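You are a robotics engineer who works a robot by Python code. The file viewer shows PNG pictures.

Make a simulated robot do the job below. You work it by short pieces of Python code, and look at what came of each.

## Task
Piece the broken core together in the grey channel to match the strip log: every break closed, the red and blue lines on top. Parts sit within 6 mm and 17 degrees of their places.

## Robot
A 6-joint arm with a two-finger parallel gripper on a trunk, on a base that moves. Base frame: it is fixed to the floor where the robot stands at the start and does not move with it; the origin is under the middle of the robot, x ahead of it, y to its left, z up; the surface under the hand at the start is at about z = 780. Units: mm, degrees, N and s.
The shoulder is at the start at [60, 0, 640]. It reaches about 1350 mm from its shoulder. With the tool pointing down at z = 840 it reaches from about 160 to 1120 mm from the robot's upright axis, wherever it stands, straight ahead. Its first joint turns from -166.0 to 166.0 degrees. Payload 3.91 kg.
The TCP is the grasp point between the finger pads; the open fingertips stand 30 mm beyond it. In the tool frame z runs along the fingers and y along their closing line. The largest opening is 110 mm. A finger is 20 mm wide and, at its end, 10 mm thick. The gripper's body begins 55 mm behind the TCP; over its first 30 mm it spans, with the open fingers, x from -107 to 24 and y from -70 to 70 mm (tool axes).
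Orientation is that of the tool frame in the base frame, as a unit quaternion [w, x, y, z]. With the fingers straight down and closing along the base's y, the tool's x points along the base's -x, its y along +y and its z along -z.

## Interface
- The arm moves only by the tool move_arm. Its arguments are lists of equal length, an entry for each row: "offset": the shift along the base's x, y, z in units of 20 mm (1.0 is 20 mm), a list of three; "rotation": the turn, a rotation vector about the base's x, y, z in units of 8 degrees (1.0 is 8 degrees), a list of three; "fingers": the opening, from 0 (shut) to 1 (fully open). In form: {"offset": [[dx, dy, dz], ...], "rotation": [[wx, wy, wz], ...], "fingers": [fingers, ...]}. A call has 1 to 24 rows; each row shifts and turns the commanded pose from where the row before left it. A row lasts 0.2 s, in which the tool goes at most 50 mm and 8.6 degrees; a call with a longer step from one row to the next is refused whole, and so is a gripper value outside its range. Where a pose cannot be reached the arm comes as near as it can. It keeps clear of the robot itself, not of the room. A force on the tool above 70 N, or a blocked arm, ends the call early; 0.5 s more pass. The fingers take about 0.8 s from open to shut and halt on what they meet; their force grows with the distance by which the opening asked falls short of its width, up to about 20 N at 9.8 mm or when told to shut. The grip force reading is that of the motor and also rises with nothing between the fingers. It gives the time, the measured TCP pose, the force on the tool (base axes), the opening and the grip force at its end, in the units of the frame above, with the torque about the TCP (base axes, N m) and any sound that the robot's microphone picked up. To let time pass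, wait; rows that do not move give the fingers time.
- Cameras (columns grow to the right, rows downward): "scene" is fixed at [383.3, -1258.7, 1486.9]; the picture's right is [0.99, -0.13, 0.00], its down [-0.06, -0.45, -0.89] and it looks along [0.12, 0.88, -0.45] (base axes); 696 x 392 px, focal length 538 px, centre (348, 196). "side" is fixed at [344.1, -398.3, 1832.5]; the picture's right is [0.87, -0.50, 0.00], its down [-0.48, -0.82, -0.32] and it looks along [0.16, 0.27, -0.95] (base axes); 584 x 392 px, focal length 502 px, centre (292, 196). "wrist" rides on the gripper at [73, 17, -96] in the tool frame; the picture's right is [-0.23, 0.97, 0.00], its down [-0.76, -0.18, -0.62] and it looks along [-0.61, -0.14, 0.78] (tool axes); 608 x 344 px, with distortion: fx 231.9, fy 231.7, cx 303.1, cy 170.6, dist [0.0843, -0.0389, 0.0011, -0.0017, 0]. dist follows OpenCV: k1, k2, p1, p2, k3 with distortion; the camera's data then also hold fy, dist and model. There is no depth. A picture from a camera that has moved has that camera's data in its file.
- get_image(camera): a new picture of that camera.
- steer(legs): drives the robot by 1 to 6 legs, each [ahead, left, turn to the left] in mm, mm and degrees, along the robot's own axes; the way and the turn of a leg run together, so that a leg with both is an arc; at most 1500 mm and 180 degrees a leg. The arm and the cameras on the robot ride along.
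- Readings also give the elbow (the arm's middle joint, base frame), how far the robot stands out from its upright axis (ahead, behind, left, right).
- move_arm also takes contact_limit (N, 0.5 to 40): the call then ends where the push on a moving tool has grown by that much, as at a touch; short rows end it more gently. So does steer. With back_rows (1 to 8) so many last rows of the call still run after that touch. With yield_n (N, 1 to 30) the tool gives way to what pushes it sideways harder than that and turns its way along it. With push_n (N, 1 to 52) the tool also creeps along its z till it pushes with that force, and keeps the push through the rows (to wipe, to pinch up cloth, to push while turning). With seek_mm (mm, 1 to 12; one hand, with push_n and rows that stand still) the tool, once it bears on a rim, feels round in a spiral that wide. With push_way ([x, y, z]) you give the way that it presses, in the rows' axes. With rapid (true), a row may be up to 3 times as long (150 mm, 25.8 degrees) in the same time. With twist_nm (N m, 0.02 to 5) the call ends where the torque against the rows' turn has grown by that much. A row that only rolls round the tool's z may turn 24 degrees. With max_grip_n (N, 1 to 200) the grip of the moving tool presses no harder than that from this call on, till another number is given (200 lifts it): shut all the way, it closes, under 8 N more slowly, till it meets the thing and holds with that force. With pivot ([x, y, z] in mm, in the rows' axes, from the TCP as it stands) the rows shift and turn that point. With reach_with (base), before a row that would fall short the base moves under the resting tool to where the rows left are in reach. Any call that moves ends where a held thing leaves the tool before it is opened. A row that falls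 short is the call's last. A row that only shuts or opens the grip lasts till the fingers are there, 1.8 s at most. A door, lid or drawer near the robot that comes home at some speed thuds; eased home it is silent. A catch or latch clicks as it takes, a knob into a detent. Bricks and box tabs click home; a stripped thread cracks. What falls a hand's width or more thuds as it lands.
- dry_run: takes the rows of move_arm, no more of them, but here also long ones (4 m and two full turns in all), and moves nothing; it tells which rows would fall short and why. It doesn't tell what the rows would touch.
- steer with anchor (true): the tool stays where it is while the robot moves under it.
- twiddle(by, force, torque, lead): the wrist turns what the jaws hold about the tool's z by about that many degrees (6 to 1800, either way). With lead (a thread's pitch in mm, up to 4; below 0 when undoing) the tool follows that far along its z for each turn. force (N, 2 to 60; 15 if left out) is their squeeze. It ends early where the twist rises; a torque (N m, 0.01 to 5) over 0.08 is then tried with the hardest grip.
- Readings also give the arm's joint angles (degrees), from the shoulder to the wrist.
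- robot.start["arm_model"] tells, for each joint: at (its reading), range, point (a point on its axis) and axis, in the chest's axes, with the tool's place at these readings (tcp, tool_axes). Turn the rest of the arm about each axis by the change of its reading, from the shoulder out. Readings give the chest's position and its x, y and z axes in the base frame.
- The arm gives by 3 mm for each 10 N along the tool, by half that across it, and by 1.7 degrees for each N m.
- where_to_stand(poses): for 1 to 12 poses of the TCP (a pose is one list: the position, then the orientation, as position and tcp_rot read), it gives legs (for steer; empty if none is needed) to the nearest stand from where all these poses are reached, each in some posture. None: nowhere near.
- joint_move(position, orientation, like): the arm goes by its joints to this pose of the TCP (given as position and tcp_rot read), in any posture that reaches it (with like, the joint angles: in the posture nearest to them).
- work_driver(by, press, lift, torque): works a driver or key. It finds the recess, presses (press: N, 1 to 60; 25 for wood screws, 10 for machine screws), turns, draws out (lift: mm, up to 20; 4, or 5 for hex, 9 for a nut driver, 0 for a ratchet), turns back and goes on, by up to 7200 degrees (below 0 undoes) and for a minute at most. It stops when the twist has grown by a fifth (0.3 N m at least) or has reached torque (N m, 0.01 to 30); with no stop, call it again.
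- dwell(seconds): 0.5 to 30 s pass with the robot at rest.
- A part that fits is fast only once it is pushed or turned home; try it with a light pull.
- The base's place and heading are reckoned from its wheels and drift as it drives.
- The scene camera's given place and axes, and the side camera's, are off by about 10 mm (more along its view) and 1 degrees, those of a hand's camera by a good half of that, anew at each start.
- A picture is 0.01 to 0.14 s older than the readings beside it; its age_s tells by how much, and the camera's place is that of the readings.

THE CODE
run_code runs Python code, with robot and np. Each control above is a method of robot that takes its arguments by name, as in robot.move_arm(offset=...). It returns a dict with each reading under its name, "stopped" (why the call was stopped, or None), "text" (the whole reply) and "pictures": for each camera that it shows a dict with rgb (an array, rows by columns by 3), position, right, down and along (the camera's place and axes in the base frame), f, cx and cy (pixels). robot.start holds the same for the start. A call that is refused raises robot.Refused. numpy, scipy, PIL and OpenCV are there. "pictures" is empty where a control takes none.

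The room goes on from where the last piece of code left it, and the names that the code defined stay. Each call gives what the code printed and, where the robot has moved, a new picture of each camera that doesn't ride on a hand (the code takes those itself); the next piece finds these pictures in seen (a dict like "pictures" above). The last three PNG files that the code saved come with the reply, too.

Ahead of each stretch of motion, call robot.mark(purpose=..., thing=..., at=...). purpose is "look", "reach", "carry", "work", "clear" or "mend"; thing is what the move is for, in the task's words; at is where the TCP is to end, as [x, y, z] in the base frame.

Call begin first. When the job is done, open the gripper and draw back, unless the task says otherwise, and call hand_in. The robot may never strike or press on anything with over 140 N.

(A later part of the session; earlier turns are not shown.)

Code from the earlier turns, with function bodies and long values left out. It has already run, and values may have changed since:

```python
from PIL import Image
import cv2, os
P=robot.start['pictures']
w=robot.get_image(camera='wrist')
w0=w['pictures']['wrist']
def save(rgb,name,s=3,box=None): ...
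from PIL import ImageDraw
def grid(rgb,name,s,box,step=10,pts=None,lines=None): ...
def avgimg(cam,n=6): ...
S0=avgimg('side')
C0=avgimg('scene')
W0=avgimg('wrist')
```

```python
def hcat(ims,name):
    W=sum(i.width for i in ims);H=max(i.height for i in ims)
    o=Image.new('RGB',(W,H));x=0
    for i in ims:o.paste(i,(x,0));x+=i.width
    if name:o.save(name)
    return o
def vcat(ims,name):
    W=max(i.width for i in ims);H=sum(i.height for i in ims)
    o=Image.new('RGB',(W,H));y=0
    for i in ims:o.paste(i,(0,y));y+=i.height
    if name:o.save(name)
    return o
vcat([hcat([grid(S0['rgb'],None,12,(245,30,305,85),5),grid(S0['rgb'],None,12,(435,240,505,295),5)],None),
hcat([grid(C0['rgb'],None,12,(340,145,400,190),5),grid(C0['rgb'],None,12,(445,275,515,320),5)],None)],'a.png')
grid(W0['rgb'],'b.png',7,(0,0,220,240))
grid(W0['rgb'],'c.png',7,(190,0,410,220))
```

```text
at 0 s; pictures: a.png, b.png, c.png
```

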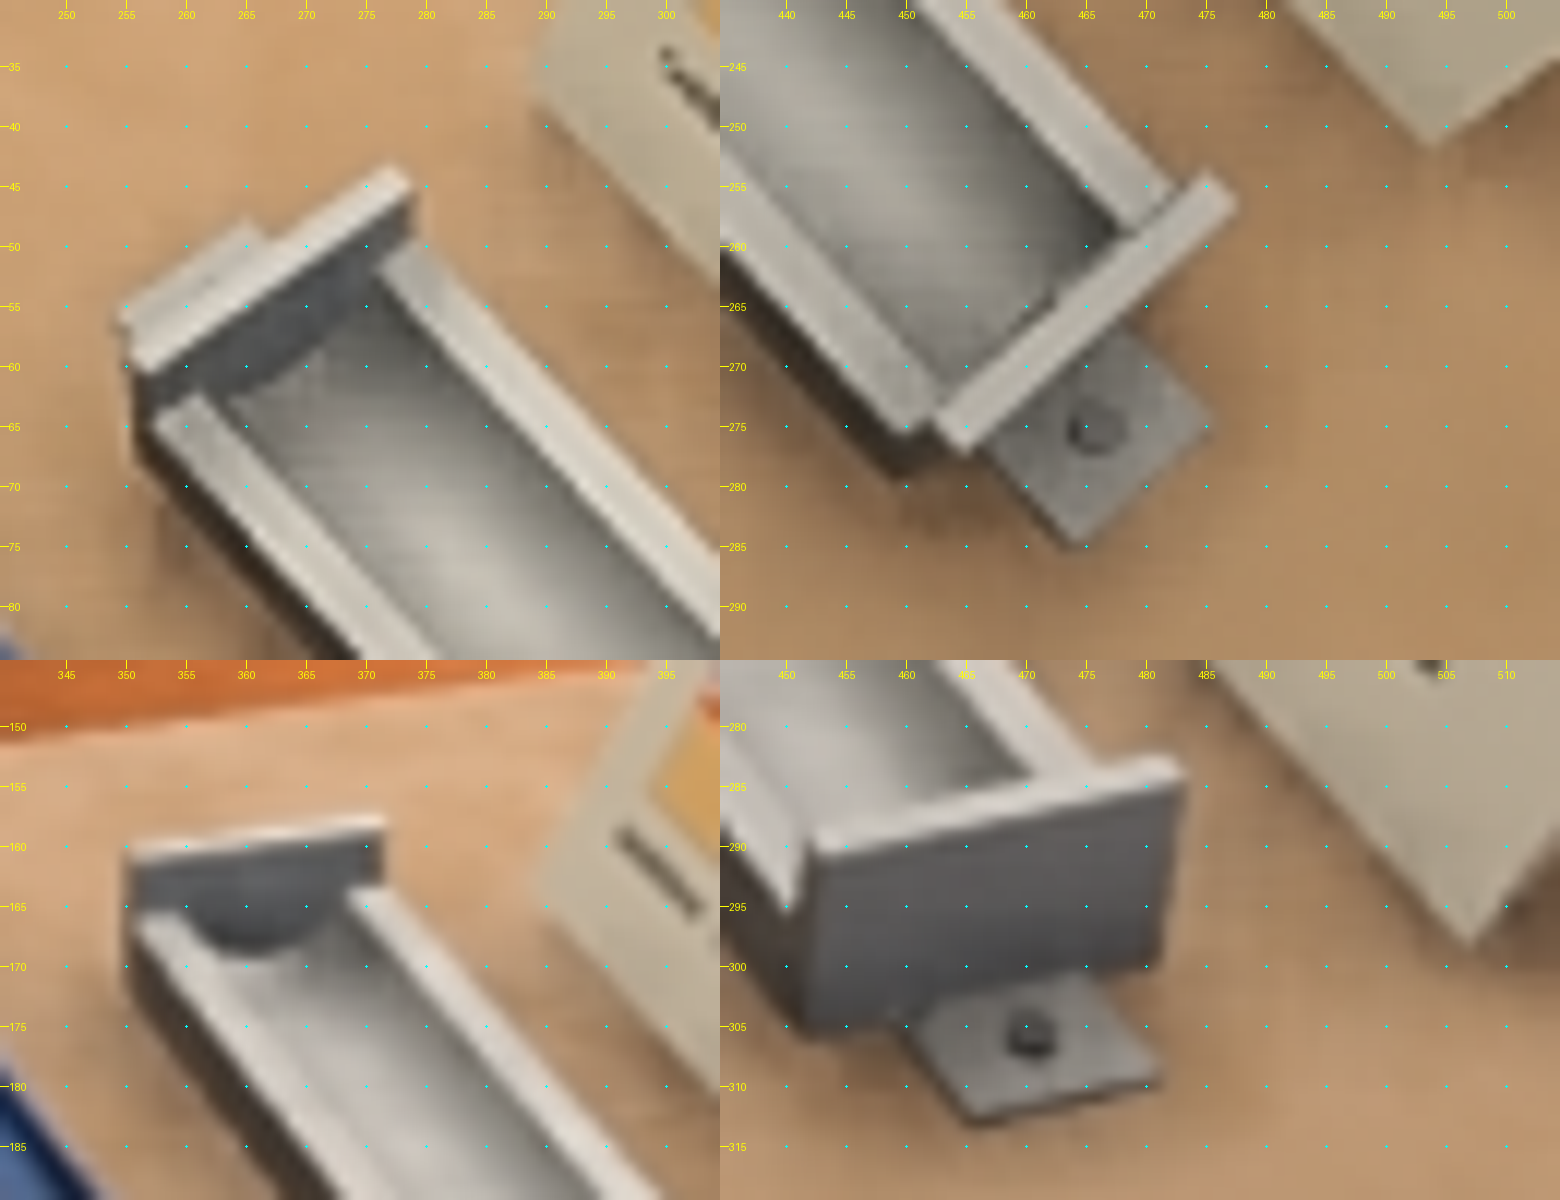

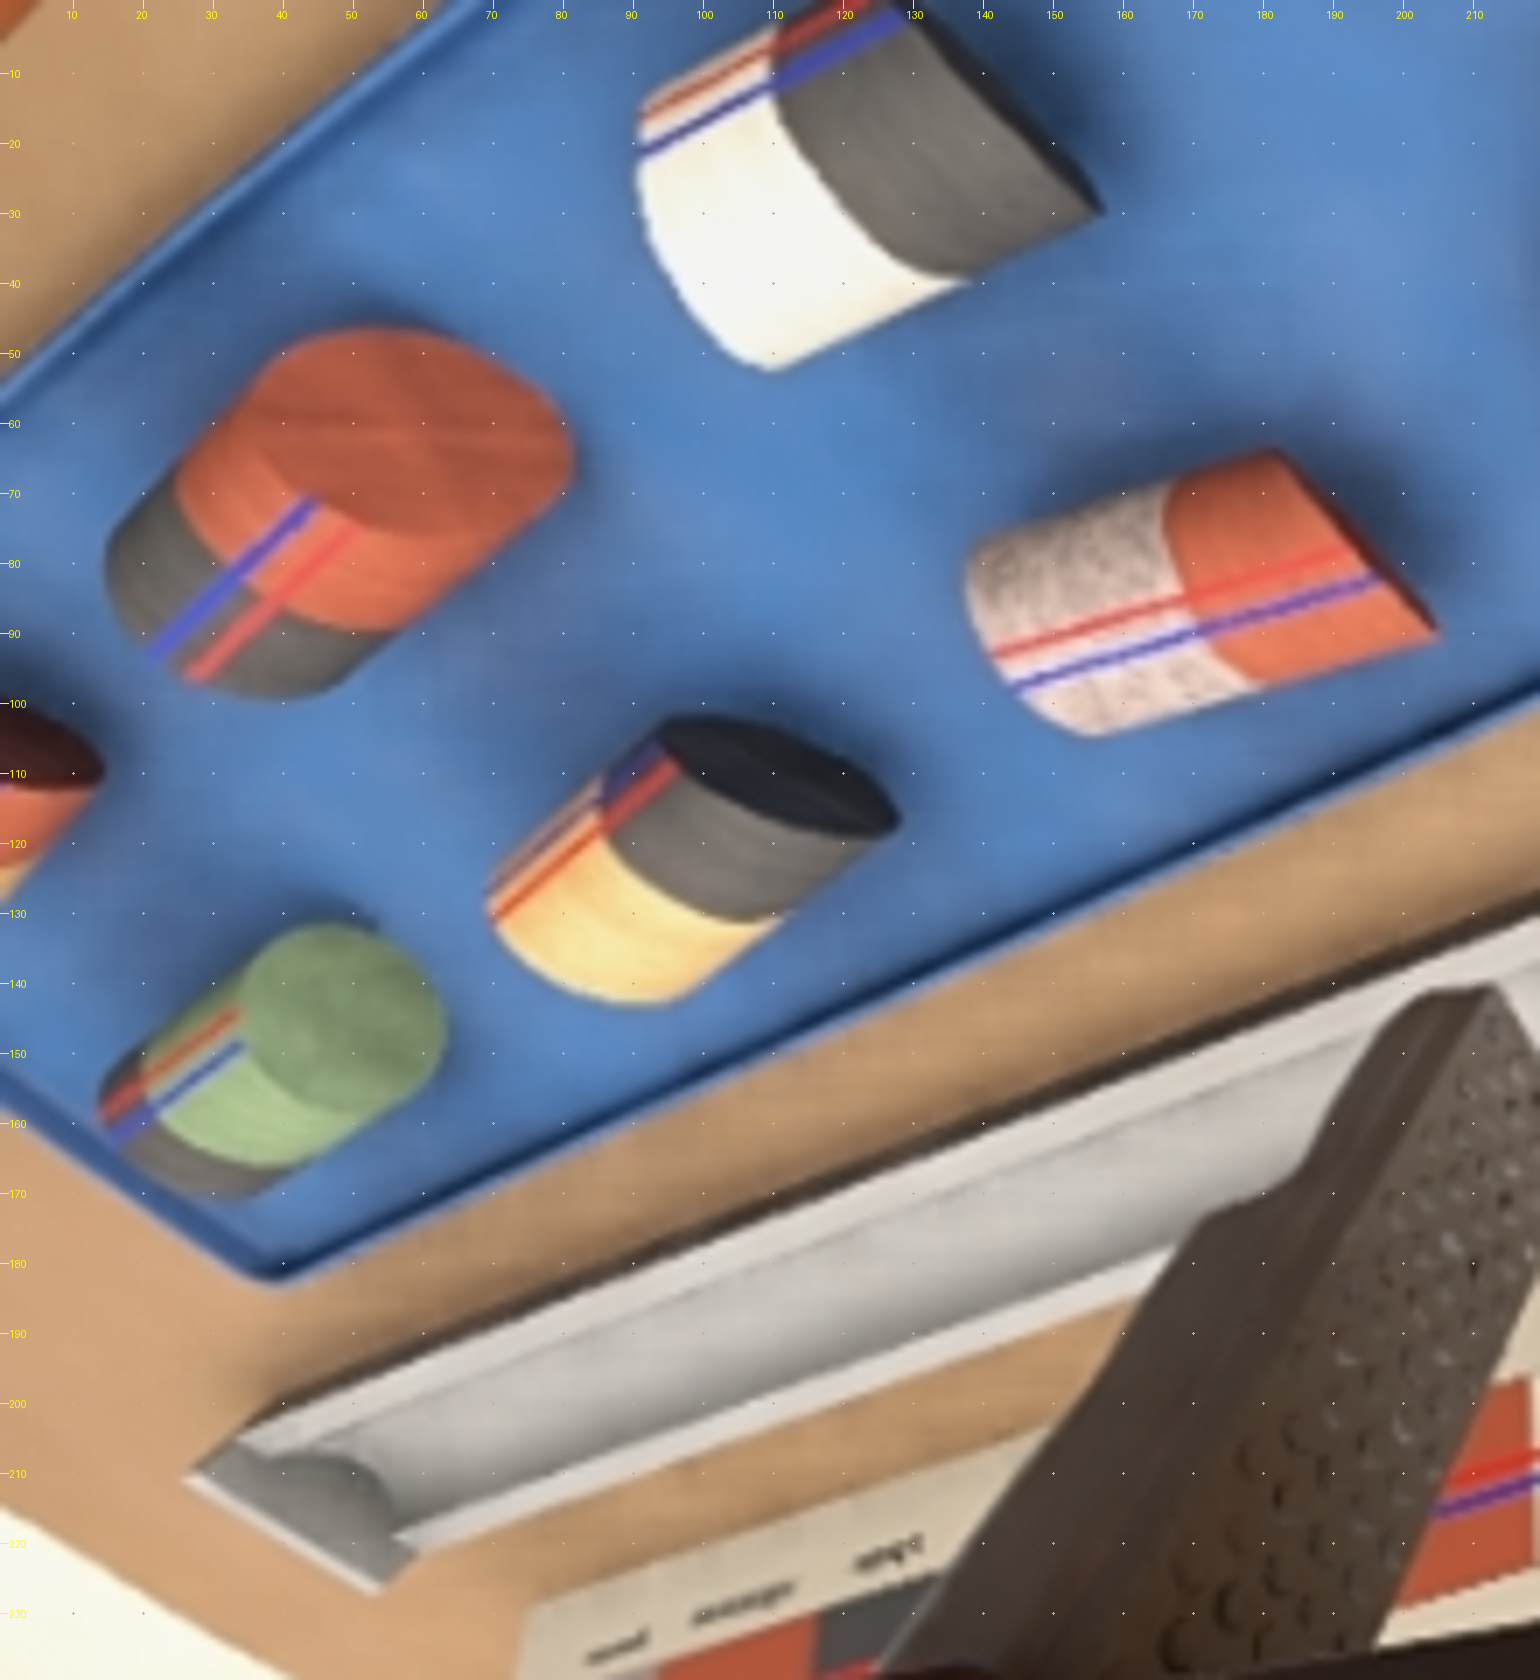

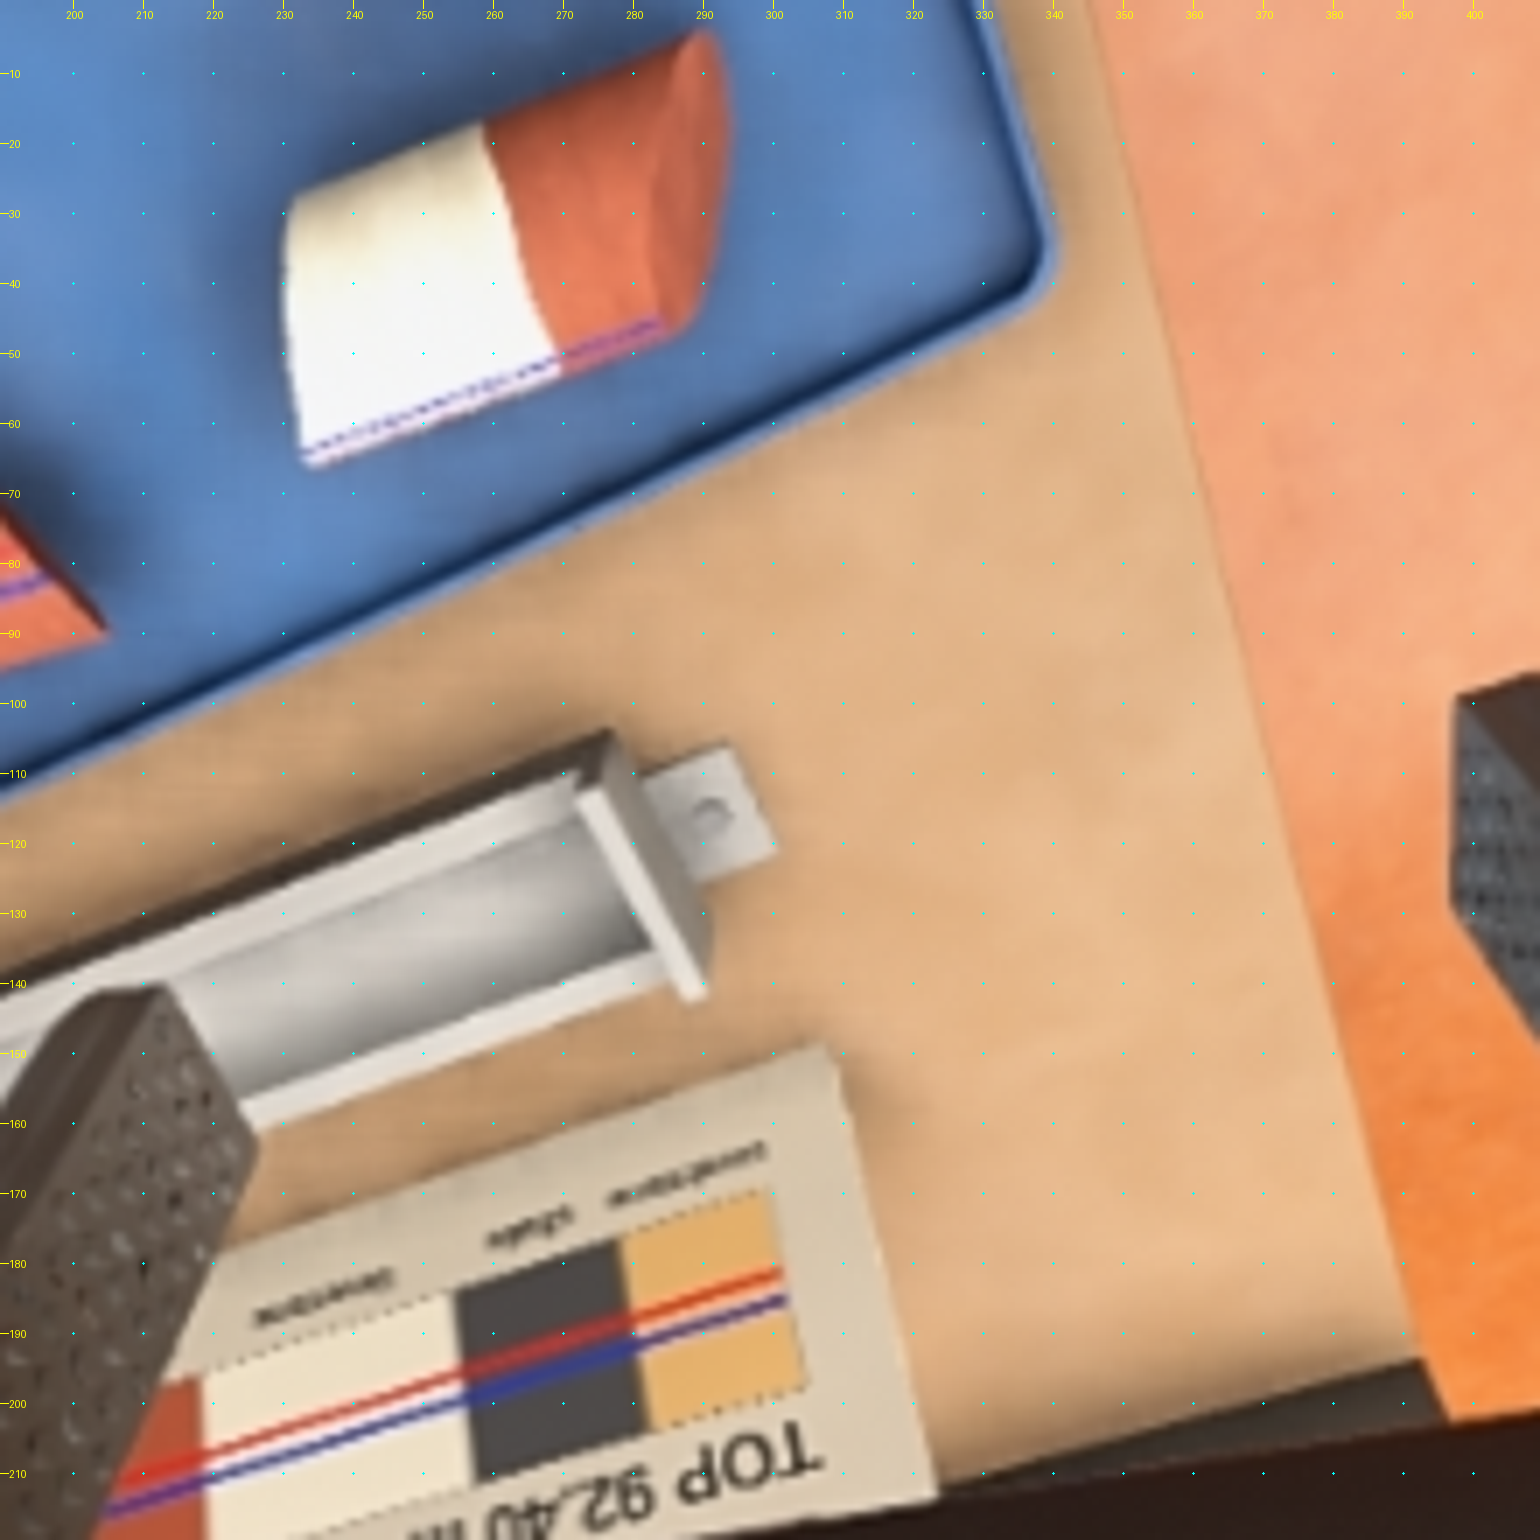

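```python
from scipy.spatial.transform import Rotation as Rot
from scipy.optimize import least_squares
np.set_printoptions(precision=2,suppress=True,linewidth=160)
def q2R(q): return Rot.from_quat([q[1],q[2],q[3],q[0]]).as_matrix()
def R2q(R):
    q=Rot.from_matrix(R).as_quat(); return [q[3],q[0],q[1],q[2]]
def ortho(R):
    u,s,vt=np.linalg.svd(R); return u@vt
class Cam:
    def __init__(s,p,d=None):
        R=ortho(np.array([p['right'],p['down'],p['along']]).T); t=np.array(p['position'],float)
        if d is not None:
            t=t+R@d[:3]; R=R@Rot.from_rotvec(np.radians(d[3:6])).as_matrix()
        s.R=R;s.t=t;s.fx=p['f'];s.fy=p.get('fy',p['f']);s.dist=p.get('dist',None)
        s.cx=p['cx']-0.5;s.cy=p['cy']-0.5
    def proj(s,X):
        Xc=(np.asarray(X,float)-s.t)@s.R
        x=Xc[...,0]/Xc[...,2];y=Xc[...,1]/Xc[...,2]
        if s.dist is not None:
            k1,k2,p1,p2,k3=s.dist;r2=np.minimum(x*x+y*y,2.6);g=1+k1*r2+k2*r2*r2
            x,y=x*g+2*p1*x*y+p2*(r2+2*x*x),y*g+p1*(r2+2*y*y)+2*p2*x*y
        return np.stack([x*s.fx+s.cx,y*s.fy+s.cy],-1)
    def ray(s,uv):
        uv=np.asarray(uv,float);xd=(uv[...,0]-s.cx)/s.fx;yd=(uv[...,1]-s.cy)/s.fy;x=xd.copy();y=yd.copy()
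        if s.dist is not None:
            k1,k2,p1,p2,k3=s.dist
            for i in range(15):
                r2=x*x+y*y;g=1+k1*r2+k2*r2*r2
                x,y=(xd-2*p1*x*y-p2*(r2+2*x*x))/g,(yd-p1*(r2+2*y*y)-2*p2*x*y)/g
        d=np.stack([x,y,np.ones_like(x)],-1)@s.R.T
        return d/np.linalg.norm(d,axis=-1,keepdims=True)
    def onz(s,uv,z):
        d=s.ray(uv);return s.t+d*((z-s.t[2])/d[...,2])[...,None]
T0=np.array(robot.start['position']);R0=q2R(robot.start['tcp_rot'])
cw=Cam(W0)
print('cam in tool',R0.T@(cw.t-T0));print((R0.T@cw.R).T.round(4).tolist())
for x in(10,-10):
    for y in(-55,55): print(x,y,cw.proj(T0+R0@np.array([x,y,30])))
def chpts(c):
    x0,y0,z0,yaw,L,W,hr,he,t,g,tw,tl,th,hb=c
    a=np.array([np.sin(np.radians(yaw)),-np.cos(np.radians(yaw)),0]);b=np.array([-a[1],a[0],0]);o=np.array([x0,y0,z0])
    f=lambda s,w,h:o+a*s+b*w+np.array([0,0,h])
    D={}
    for e,si,so,st in(('T',0,-t,-t-tl),('B',L,L+t,L+t+tl)):
        for n,sg in(('n',-1),('f',1)):
            D[e+'i'+n]=f(si,sg*W/2,he);D[e+'o'+n]=f(so,sg*W/2,he);D[e+'b'+n]=f(so,sg*W/2,0)
            D[e+'ro'+n]=f(si,sg*W/2,hr);D[e+'ri'+n]=f(si,sg*g,hr);D[e+'t'+n]=f(st,sg*tw/2,th)
        D[e+'g']=f(si,0,hb)
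    return D
OBS={'side':dict(Tin=(256.3,60.5),Tif=(279,45.3),Tof=(277,43),Tron=(257.2,64.8),Trin=(261,62.4),Trif=(276,52),Trof=(279.3,49.7),Bin=(452.2,274.8),Bon=(454.8,277.4),Bif=(475.2,253.8),Bof=(477.8,256.4),Btn=(464.2,285),Btf=(475.8,274.5),Ttf=(265,47.7),bB=(493.6,251.8),bT=(288.5,37.5)),
'scene':dict(Tin=(350.3,161.4),Tif=(371.6,158.8),Tron=(350.8,166),Trin=(354.6,165.5),Trif=(368.2,163.8),Trof=(371.5,163.3),Tg=(361,169.3),Bon=(452.8,291),Bof=(483.3,284.3),Bif=(481.6,282.3),Bin=(451.5,288.7),Bbn=(451.6,306.3),Bbf=(481.2,299.7),Btn=(465.7,312.7),Btf=(481.3,309),bB=(507,298.3),bT=(384,164)),
'w0':dict(Tin=(271.8,112.8),Ton=(275,111.8),Tif=(287.3,142.8),Tof=(290.8,141.7),Tbn=(276.7,103.7),Tbf=(291.5,132),Ttn=(293.5,105.8),Ttf=(300.6,121),Bon=(26,211),Bof=(53,227.7),Bron=(33.5,204.8),Brof=(59.5,221.5),Brif=(55.5,219),bT=(307.3,148.5))}
def res(p):
    cams={'side':Cam(S0,p[0:6]),'scene':Cam(C0,p[6:12]),'w0':Cam(W0,p[12:18])}
    D=chpts(p[18:32]);D['bB']=p[32:35];D['bT']=p[35:38]
    r=[]
    for k,o in OBS.items():
        for n,uv in o.items(): r+=list((cams[k].proj(D[n])-uv)/0.4)
    sg=np.array([7,7,12,.7,.7,.7])
    r+=list(p[0:6]/sg)+list(p[6:12]/sg)+list(p[12:18]/(sg*.55))+[(p[20]-780)/5]
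    return np.array(r)
p0=np.r_[np.zeros(18),640,230,780,13,690,60,20,35,6,20,30,25,3,8,850,-450,780,700,260,780]
sol=least_squares(res,p0,loss='soft_l1');p=sol.x
print(p[:18].reshape(3,6));print(p[18:32]);print(p[32:]);print(np.sqrt((sol.fun**2).mean()))
print(np.sqrt(np.diag(np.linalg.inv(sol.jac.T@sol.jac))))
BA0=p.copy()
```

```text
cam in tool [ 73.03  16.86 -96.63]
[[-0.2251, 0.9743, -0.0006], [-0.7623, -0.1765, -0.6227], [-0.6068, -0.1397, 0.7825]]
10 -55 [213.4  141.28]
10 55 [393.99 103.27]
-10 -55 [227.14 165.93]
-10 55 [393.33 133.91]
[[ -1.81   1.06 -15.48  -0.47   0.18  -0.46]
 [  4.43   0.28  10.12  -0.85   0.46   0.41]
 [ -0.35  -0.24  -0.88   0.2   -0.12   0.14]]
[637.78 221.57 779.2    9.58 651.23  67.65  21.85  38.4    7.17  22.36  34.93  28.12   2.     6.64]
[ 831.19 -431.25  784.03  715.64  257.93  781.73]
0.5187668811834459
[ 6.05  6.2  10.43  0.33  0.33  0.3   7.11  5.55 14.07  0.2   0.27  0.37  3.77  3.56  5.2   0.33  0.28  0.25  5.02  3.97  4.2   0.28  5.61  0.72  1.08  0.9
  0.48  0.63  0.79  0.55  0.95  1.76  6.07  6.89  4.48  5.48  4.3   4.55]
at 0 s; pictures: none, as the robot has not moved
```

```python
from scipy.ndimage import map_coordinates, gaussian_filter
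cS=Cam(S0,p[0:6]);cC=Cam(C0,p[6:12]);cW=Cam(W0,p[12:18])
# mid between the two lines at uphole end (A) and downhole end (B): side, scene ; centre in side
M={1:dict(A=((316,197.5),(351,221.5)),B=((288.5,175),(336.5,207.5)),c=(305,183.5)),
2:dict(A=((208.3,143),(286.5,183.5)),B=((224,163.5),(290.5,194)),c=(224,152.5)),
3:dict(A=((229.8,88),(322,167)),B=((209.5,61),(315,153.5)),c=(210.5,79)),
4:dict(A=((313.5,248),(331,243)),B=((343.5,273.5),(347,261.5)),c=(326,269)),
5:dict(A=((184,114),(280,168.8)),B=((165.5,84),(278,156.5)),c=(178,101)),
6:dict(A=((343.5,229.5),(363,239.5)),B=((369.5,254),(376.5,256.5)),c=(361,242)),
7:dict(A=((290.8,219),(321.5,224.5)),B=((266.5,196.3),(311.5,211)),c=(274.5,209)),
8:dict(A=((244,106.5),(326.3,172.5)),B=((266.3,138.3),(331,188)),c=(256.5,126))}
def tri(cams,uvs):
    A=np.zeros((3,3));b=np.zeros(3)
    for c,uv in zip(cams,uvs):
        d=c.ray(uv);Q=np.eye(3)-np.outer(d,d);A+=Q;b+=Q@c.t
    X=np.linalg.solve(A,b);return X,[np.round(c.proj(X)-uv,1) for c,uv in zip(cams,uvs)]
INIT={}
for i,m in M.items():
    A,ra=tri([cS,cC],m['A']);B,rb=tri([cS,cC],m['B']);c=cS.onz(m['c'],807)
    a=B-A;yaw=np.degrees(np.arctan2(a[0],-a[1]));a[2]=0;a/=np.linalg.norm(a);b=np.array([-a[1],a[0],0])
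    mid=(A+B)/2-c;roll=np.degrees(np.arctan2(mid@b,mid[2]))
    print(i,A,B,c,round(yaw,1),round(roll,1),round(np.hypot(mid@b,mid[2]),1),ra,rb)
    INIT[i]=(c,yaw,roll,(A-c)@a,(B-c)@a)
# the log strip ends
for a,b in(((308.5,19.5),(398.7,146.5)),((408.3,224),(519,261))): pass
grid(S0['rgb'],'a.png',6,(280,0,560,260))
grid(C0['rgb'],'b.png',7,(375,105,570,305))
```

```text
1 [ 552.39 -146.37  823.22] [526.46 -72.66 823.29] [ 551.51 -102.58  807.  ] -160.6 40.1 21.3 [array([-0.1,  0.1]), array([ 0.1, -0. ])] [array([-0.2,  0.1]), array([ 0.2, -0. ])]
2 [408.27  80.52 823.91] [416.25  20.92 821.71] [430.82  50.57 807.  ] 7.6 -49.3 24.2 [array([-0.5,  0.3]), array([ 0.5, -0.1])] [array([-0.5,  0.3]), array([ 0.5, -0.1])]
3 [514.93 181.34 820.29] [503.38 262.11 829.89] [489.19 232.54 807.  ] -171.9 -45.2 25.7 [array([-0.1,  0.1]), array([ 0.1, -0. ])] [array([-0.8,  0.4]), array([ 0.7, -0.1])]
4 [ 492.48 -239.01  826.43] [ 518.41 -314.69  825.94] [ 494.73 -287.05  807.  ] 18.9 35.0 23.4 [array([ 0.3, -0.2]), array([-0.3,  0.1])] [array([ 0.1, -0.1]), array([-0.1,  0. ])]
5 [393.02 168.69 828.63] [389.68 258.62 828.39] [397.52 217.85 807.  ] -177.9 16.4 22.4 [array([-0.3,  0.2]), array([ 0.3, -0. ])] [array([-0.3,  0.2]), array([ 0.2, -0. ])]
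6 [ 566.15 -236.3   827.35] [ 584.57 -307.04  827.36] [ 588.59 -274.51  807.  ] 14.6 -30.7 23.7 [array([ 0., -0.]), array([-0.,  0.])] [array([-0.4,  0.2]), array([ 0.4, -0.1])]
7 [ 480.26 -162.97  831.  ] [461.28 -93.7  830.11] [ 464.92 -120.47  807.  ] -164.7 -8.6 23.8 [array([-0.3,  0.2]), array([ 0.3, -0.1])] [array([ 0.1, -0.1]), array([-0.1,  0. ])]
8 [520.01 117.22 831.94] [524.53  24.68 829.66] [525.23  72.11 807.  ] 2.8 -7.2 24.0 [array([ 0.2, -0.1]), array([-0.2,  0. ])] [array([-0.5,  0.3]), array([ 0.4, -0.1])]
at 0 s; pictures: a.png, b.png
```

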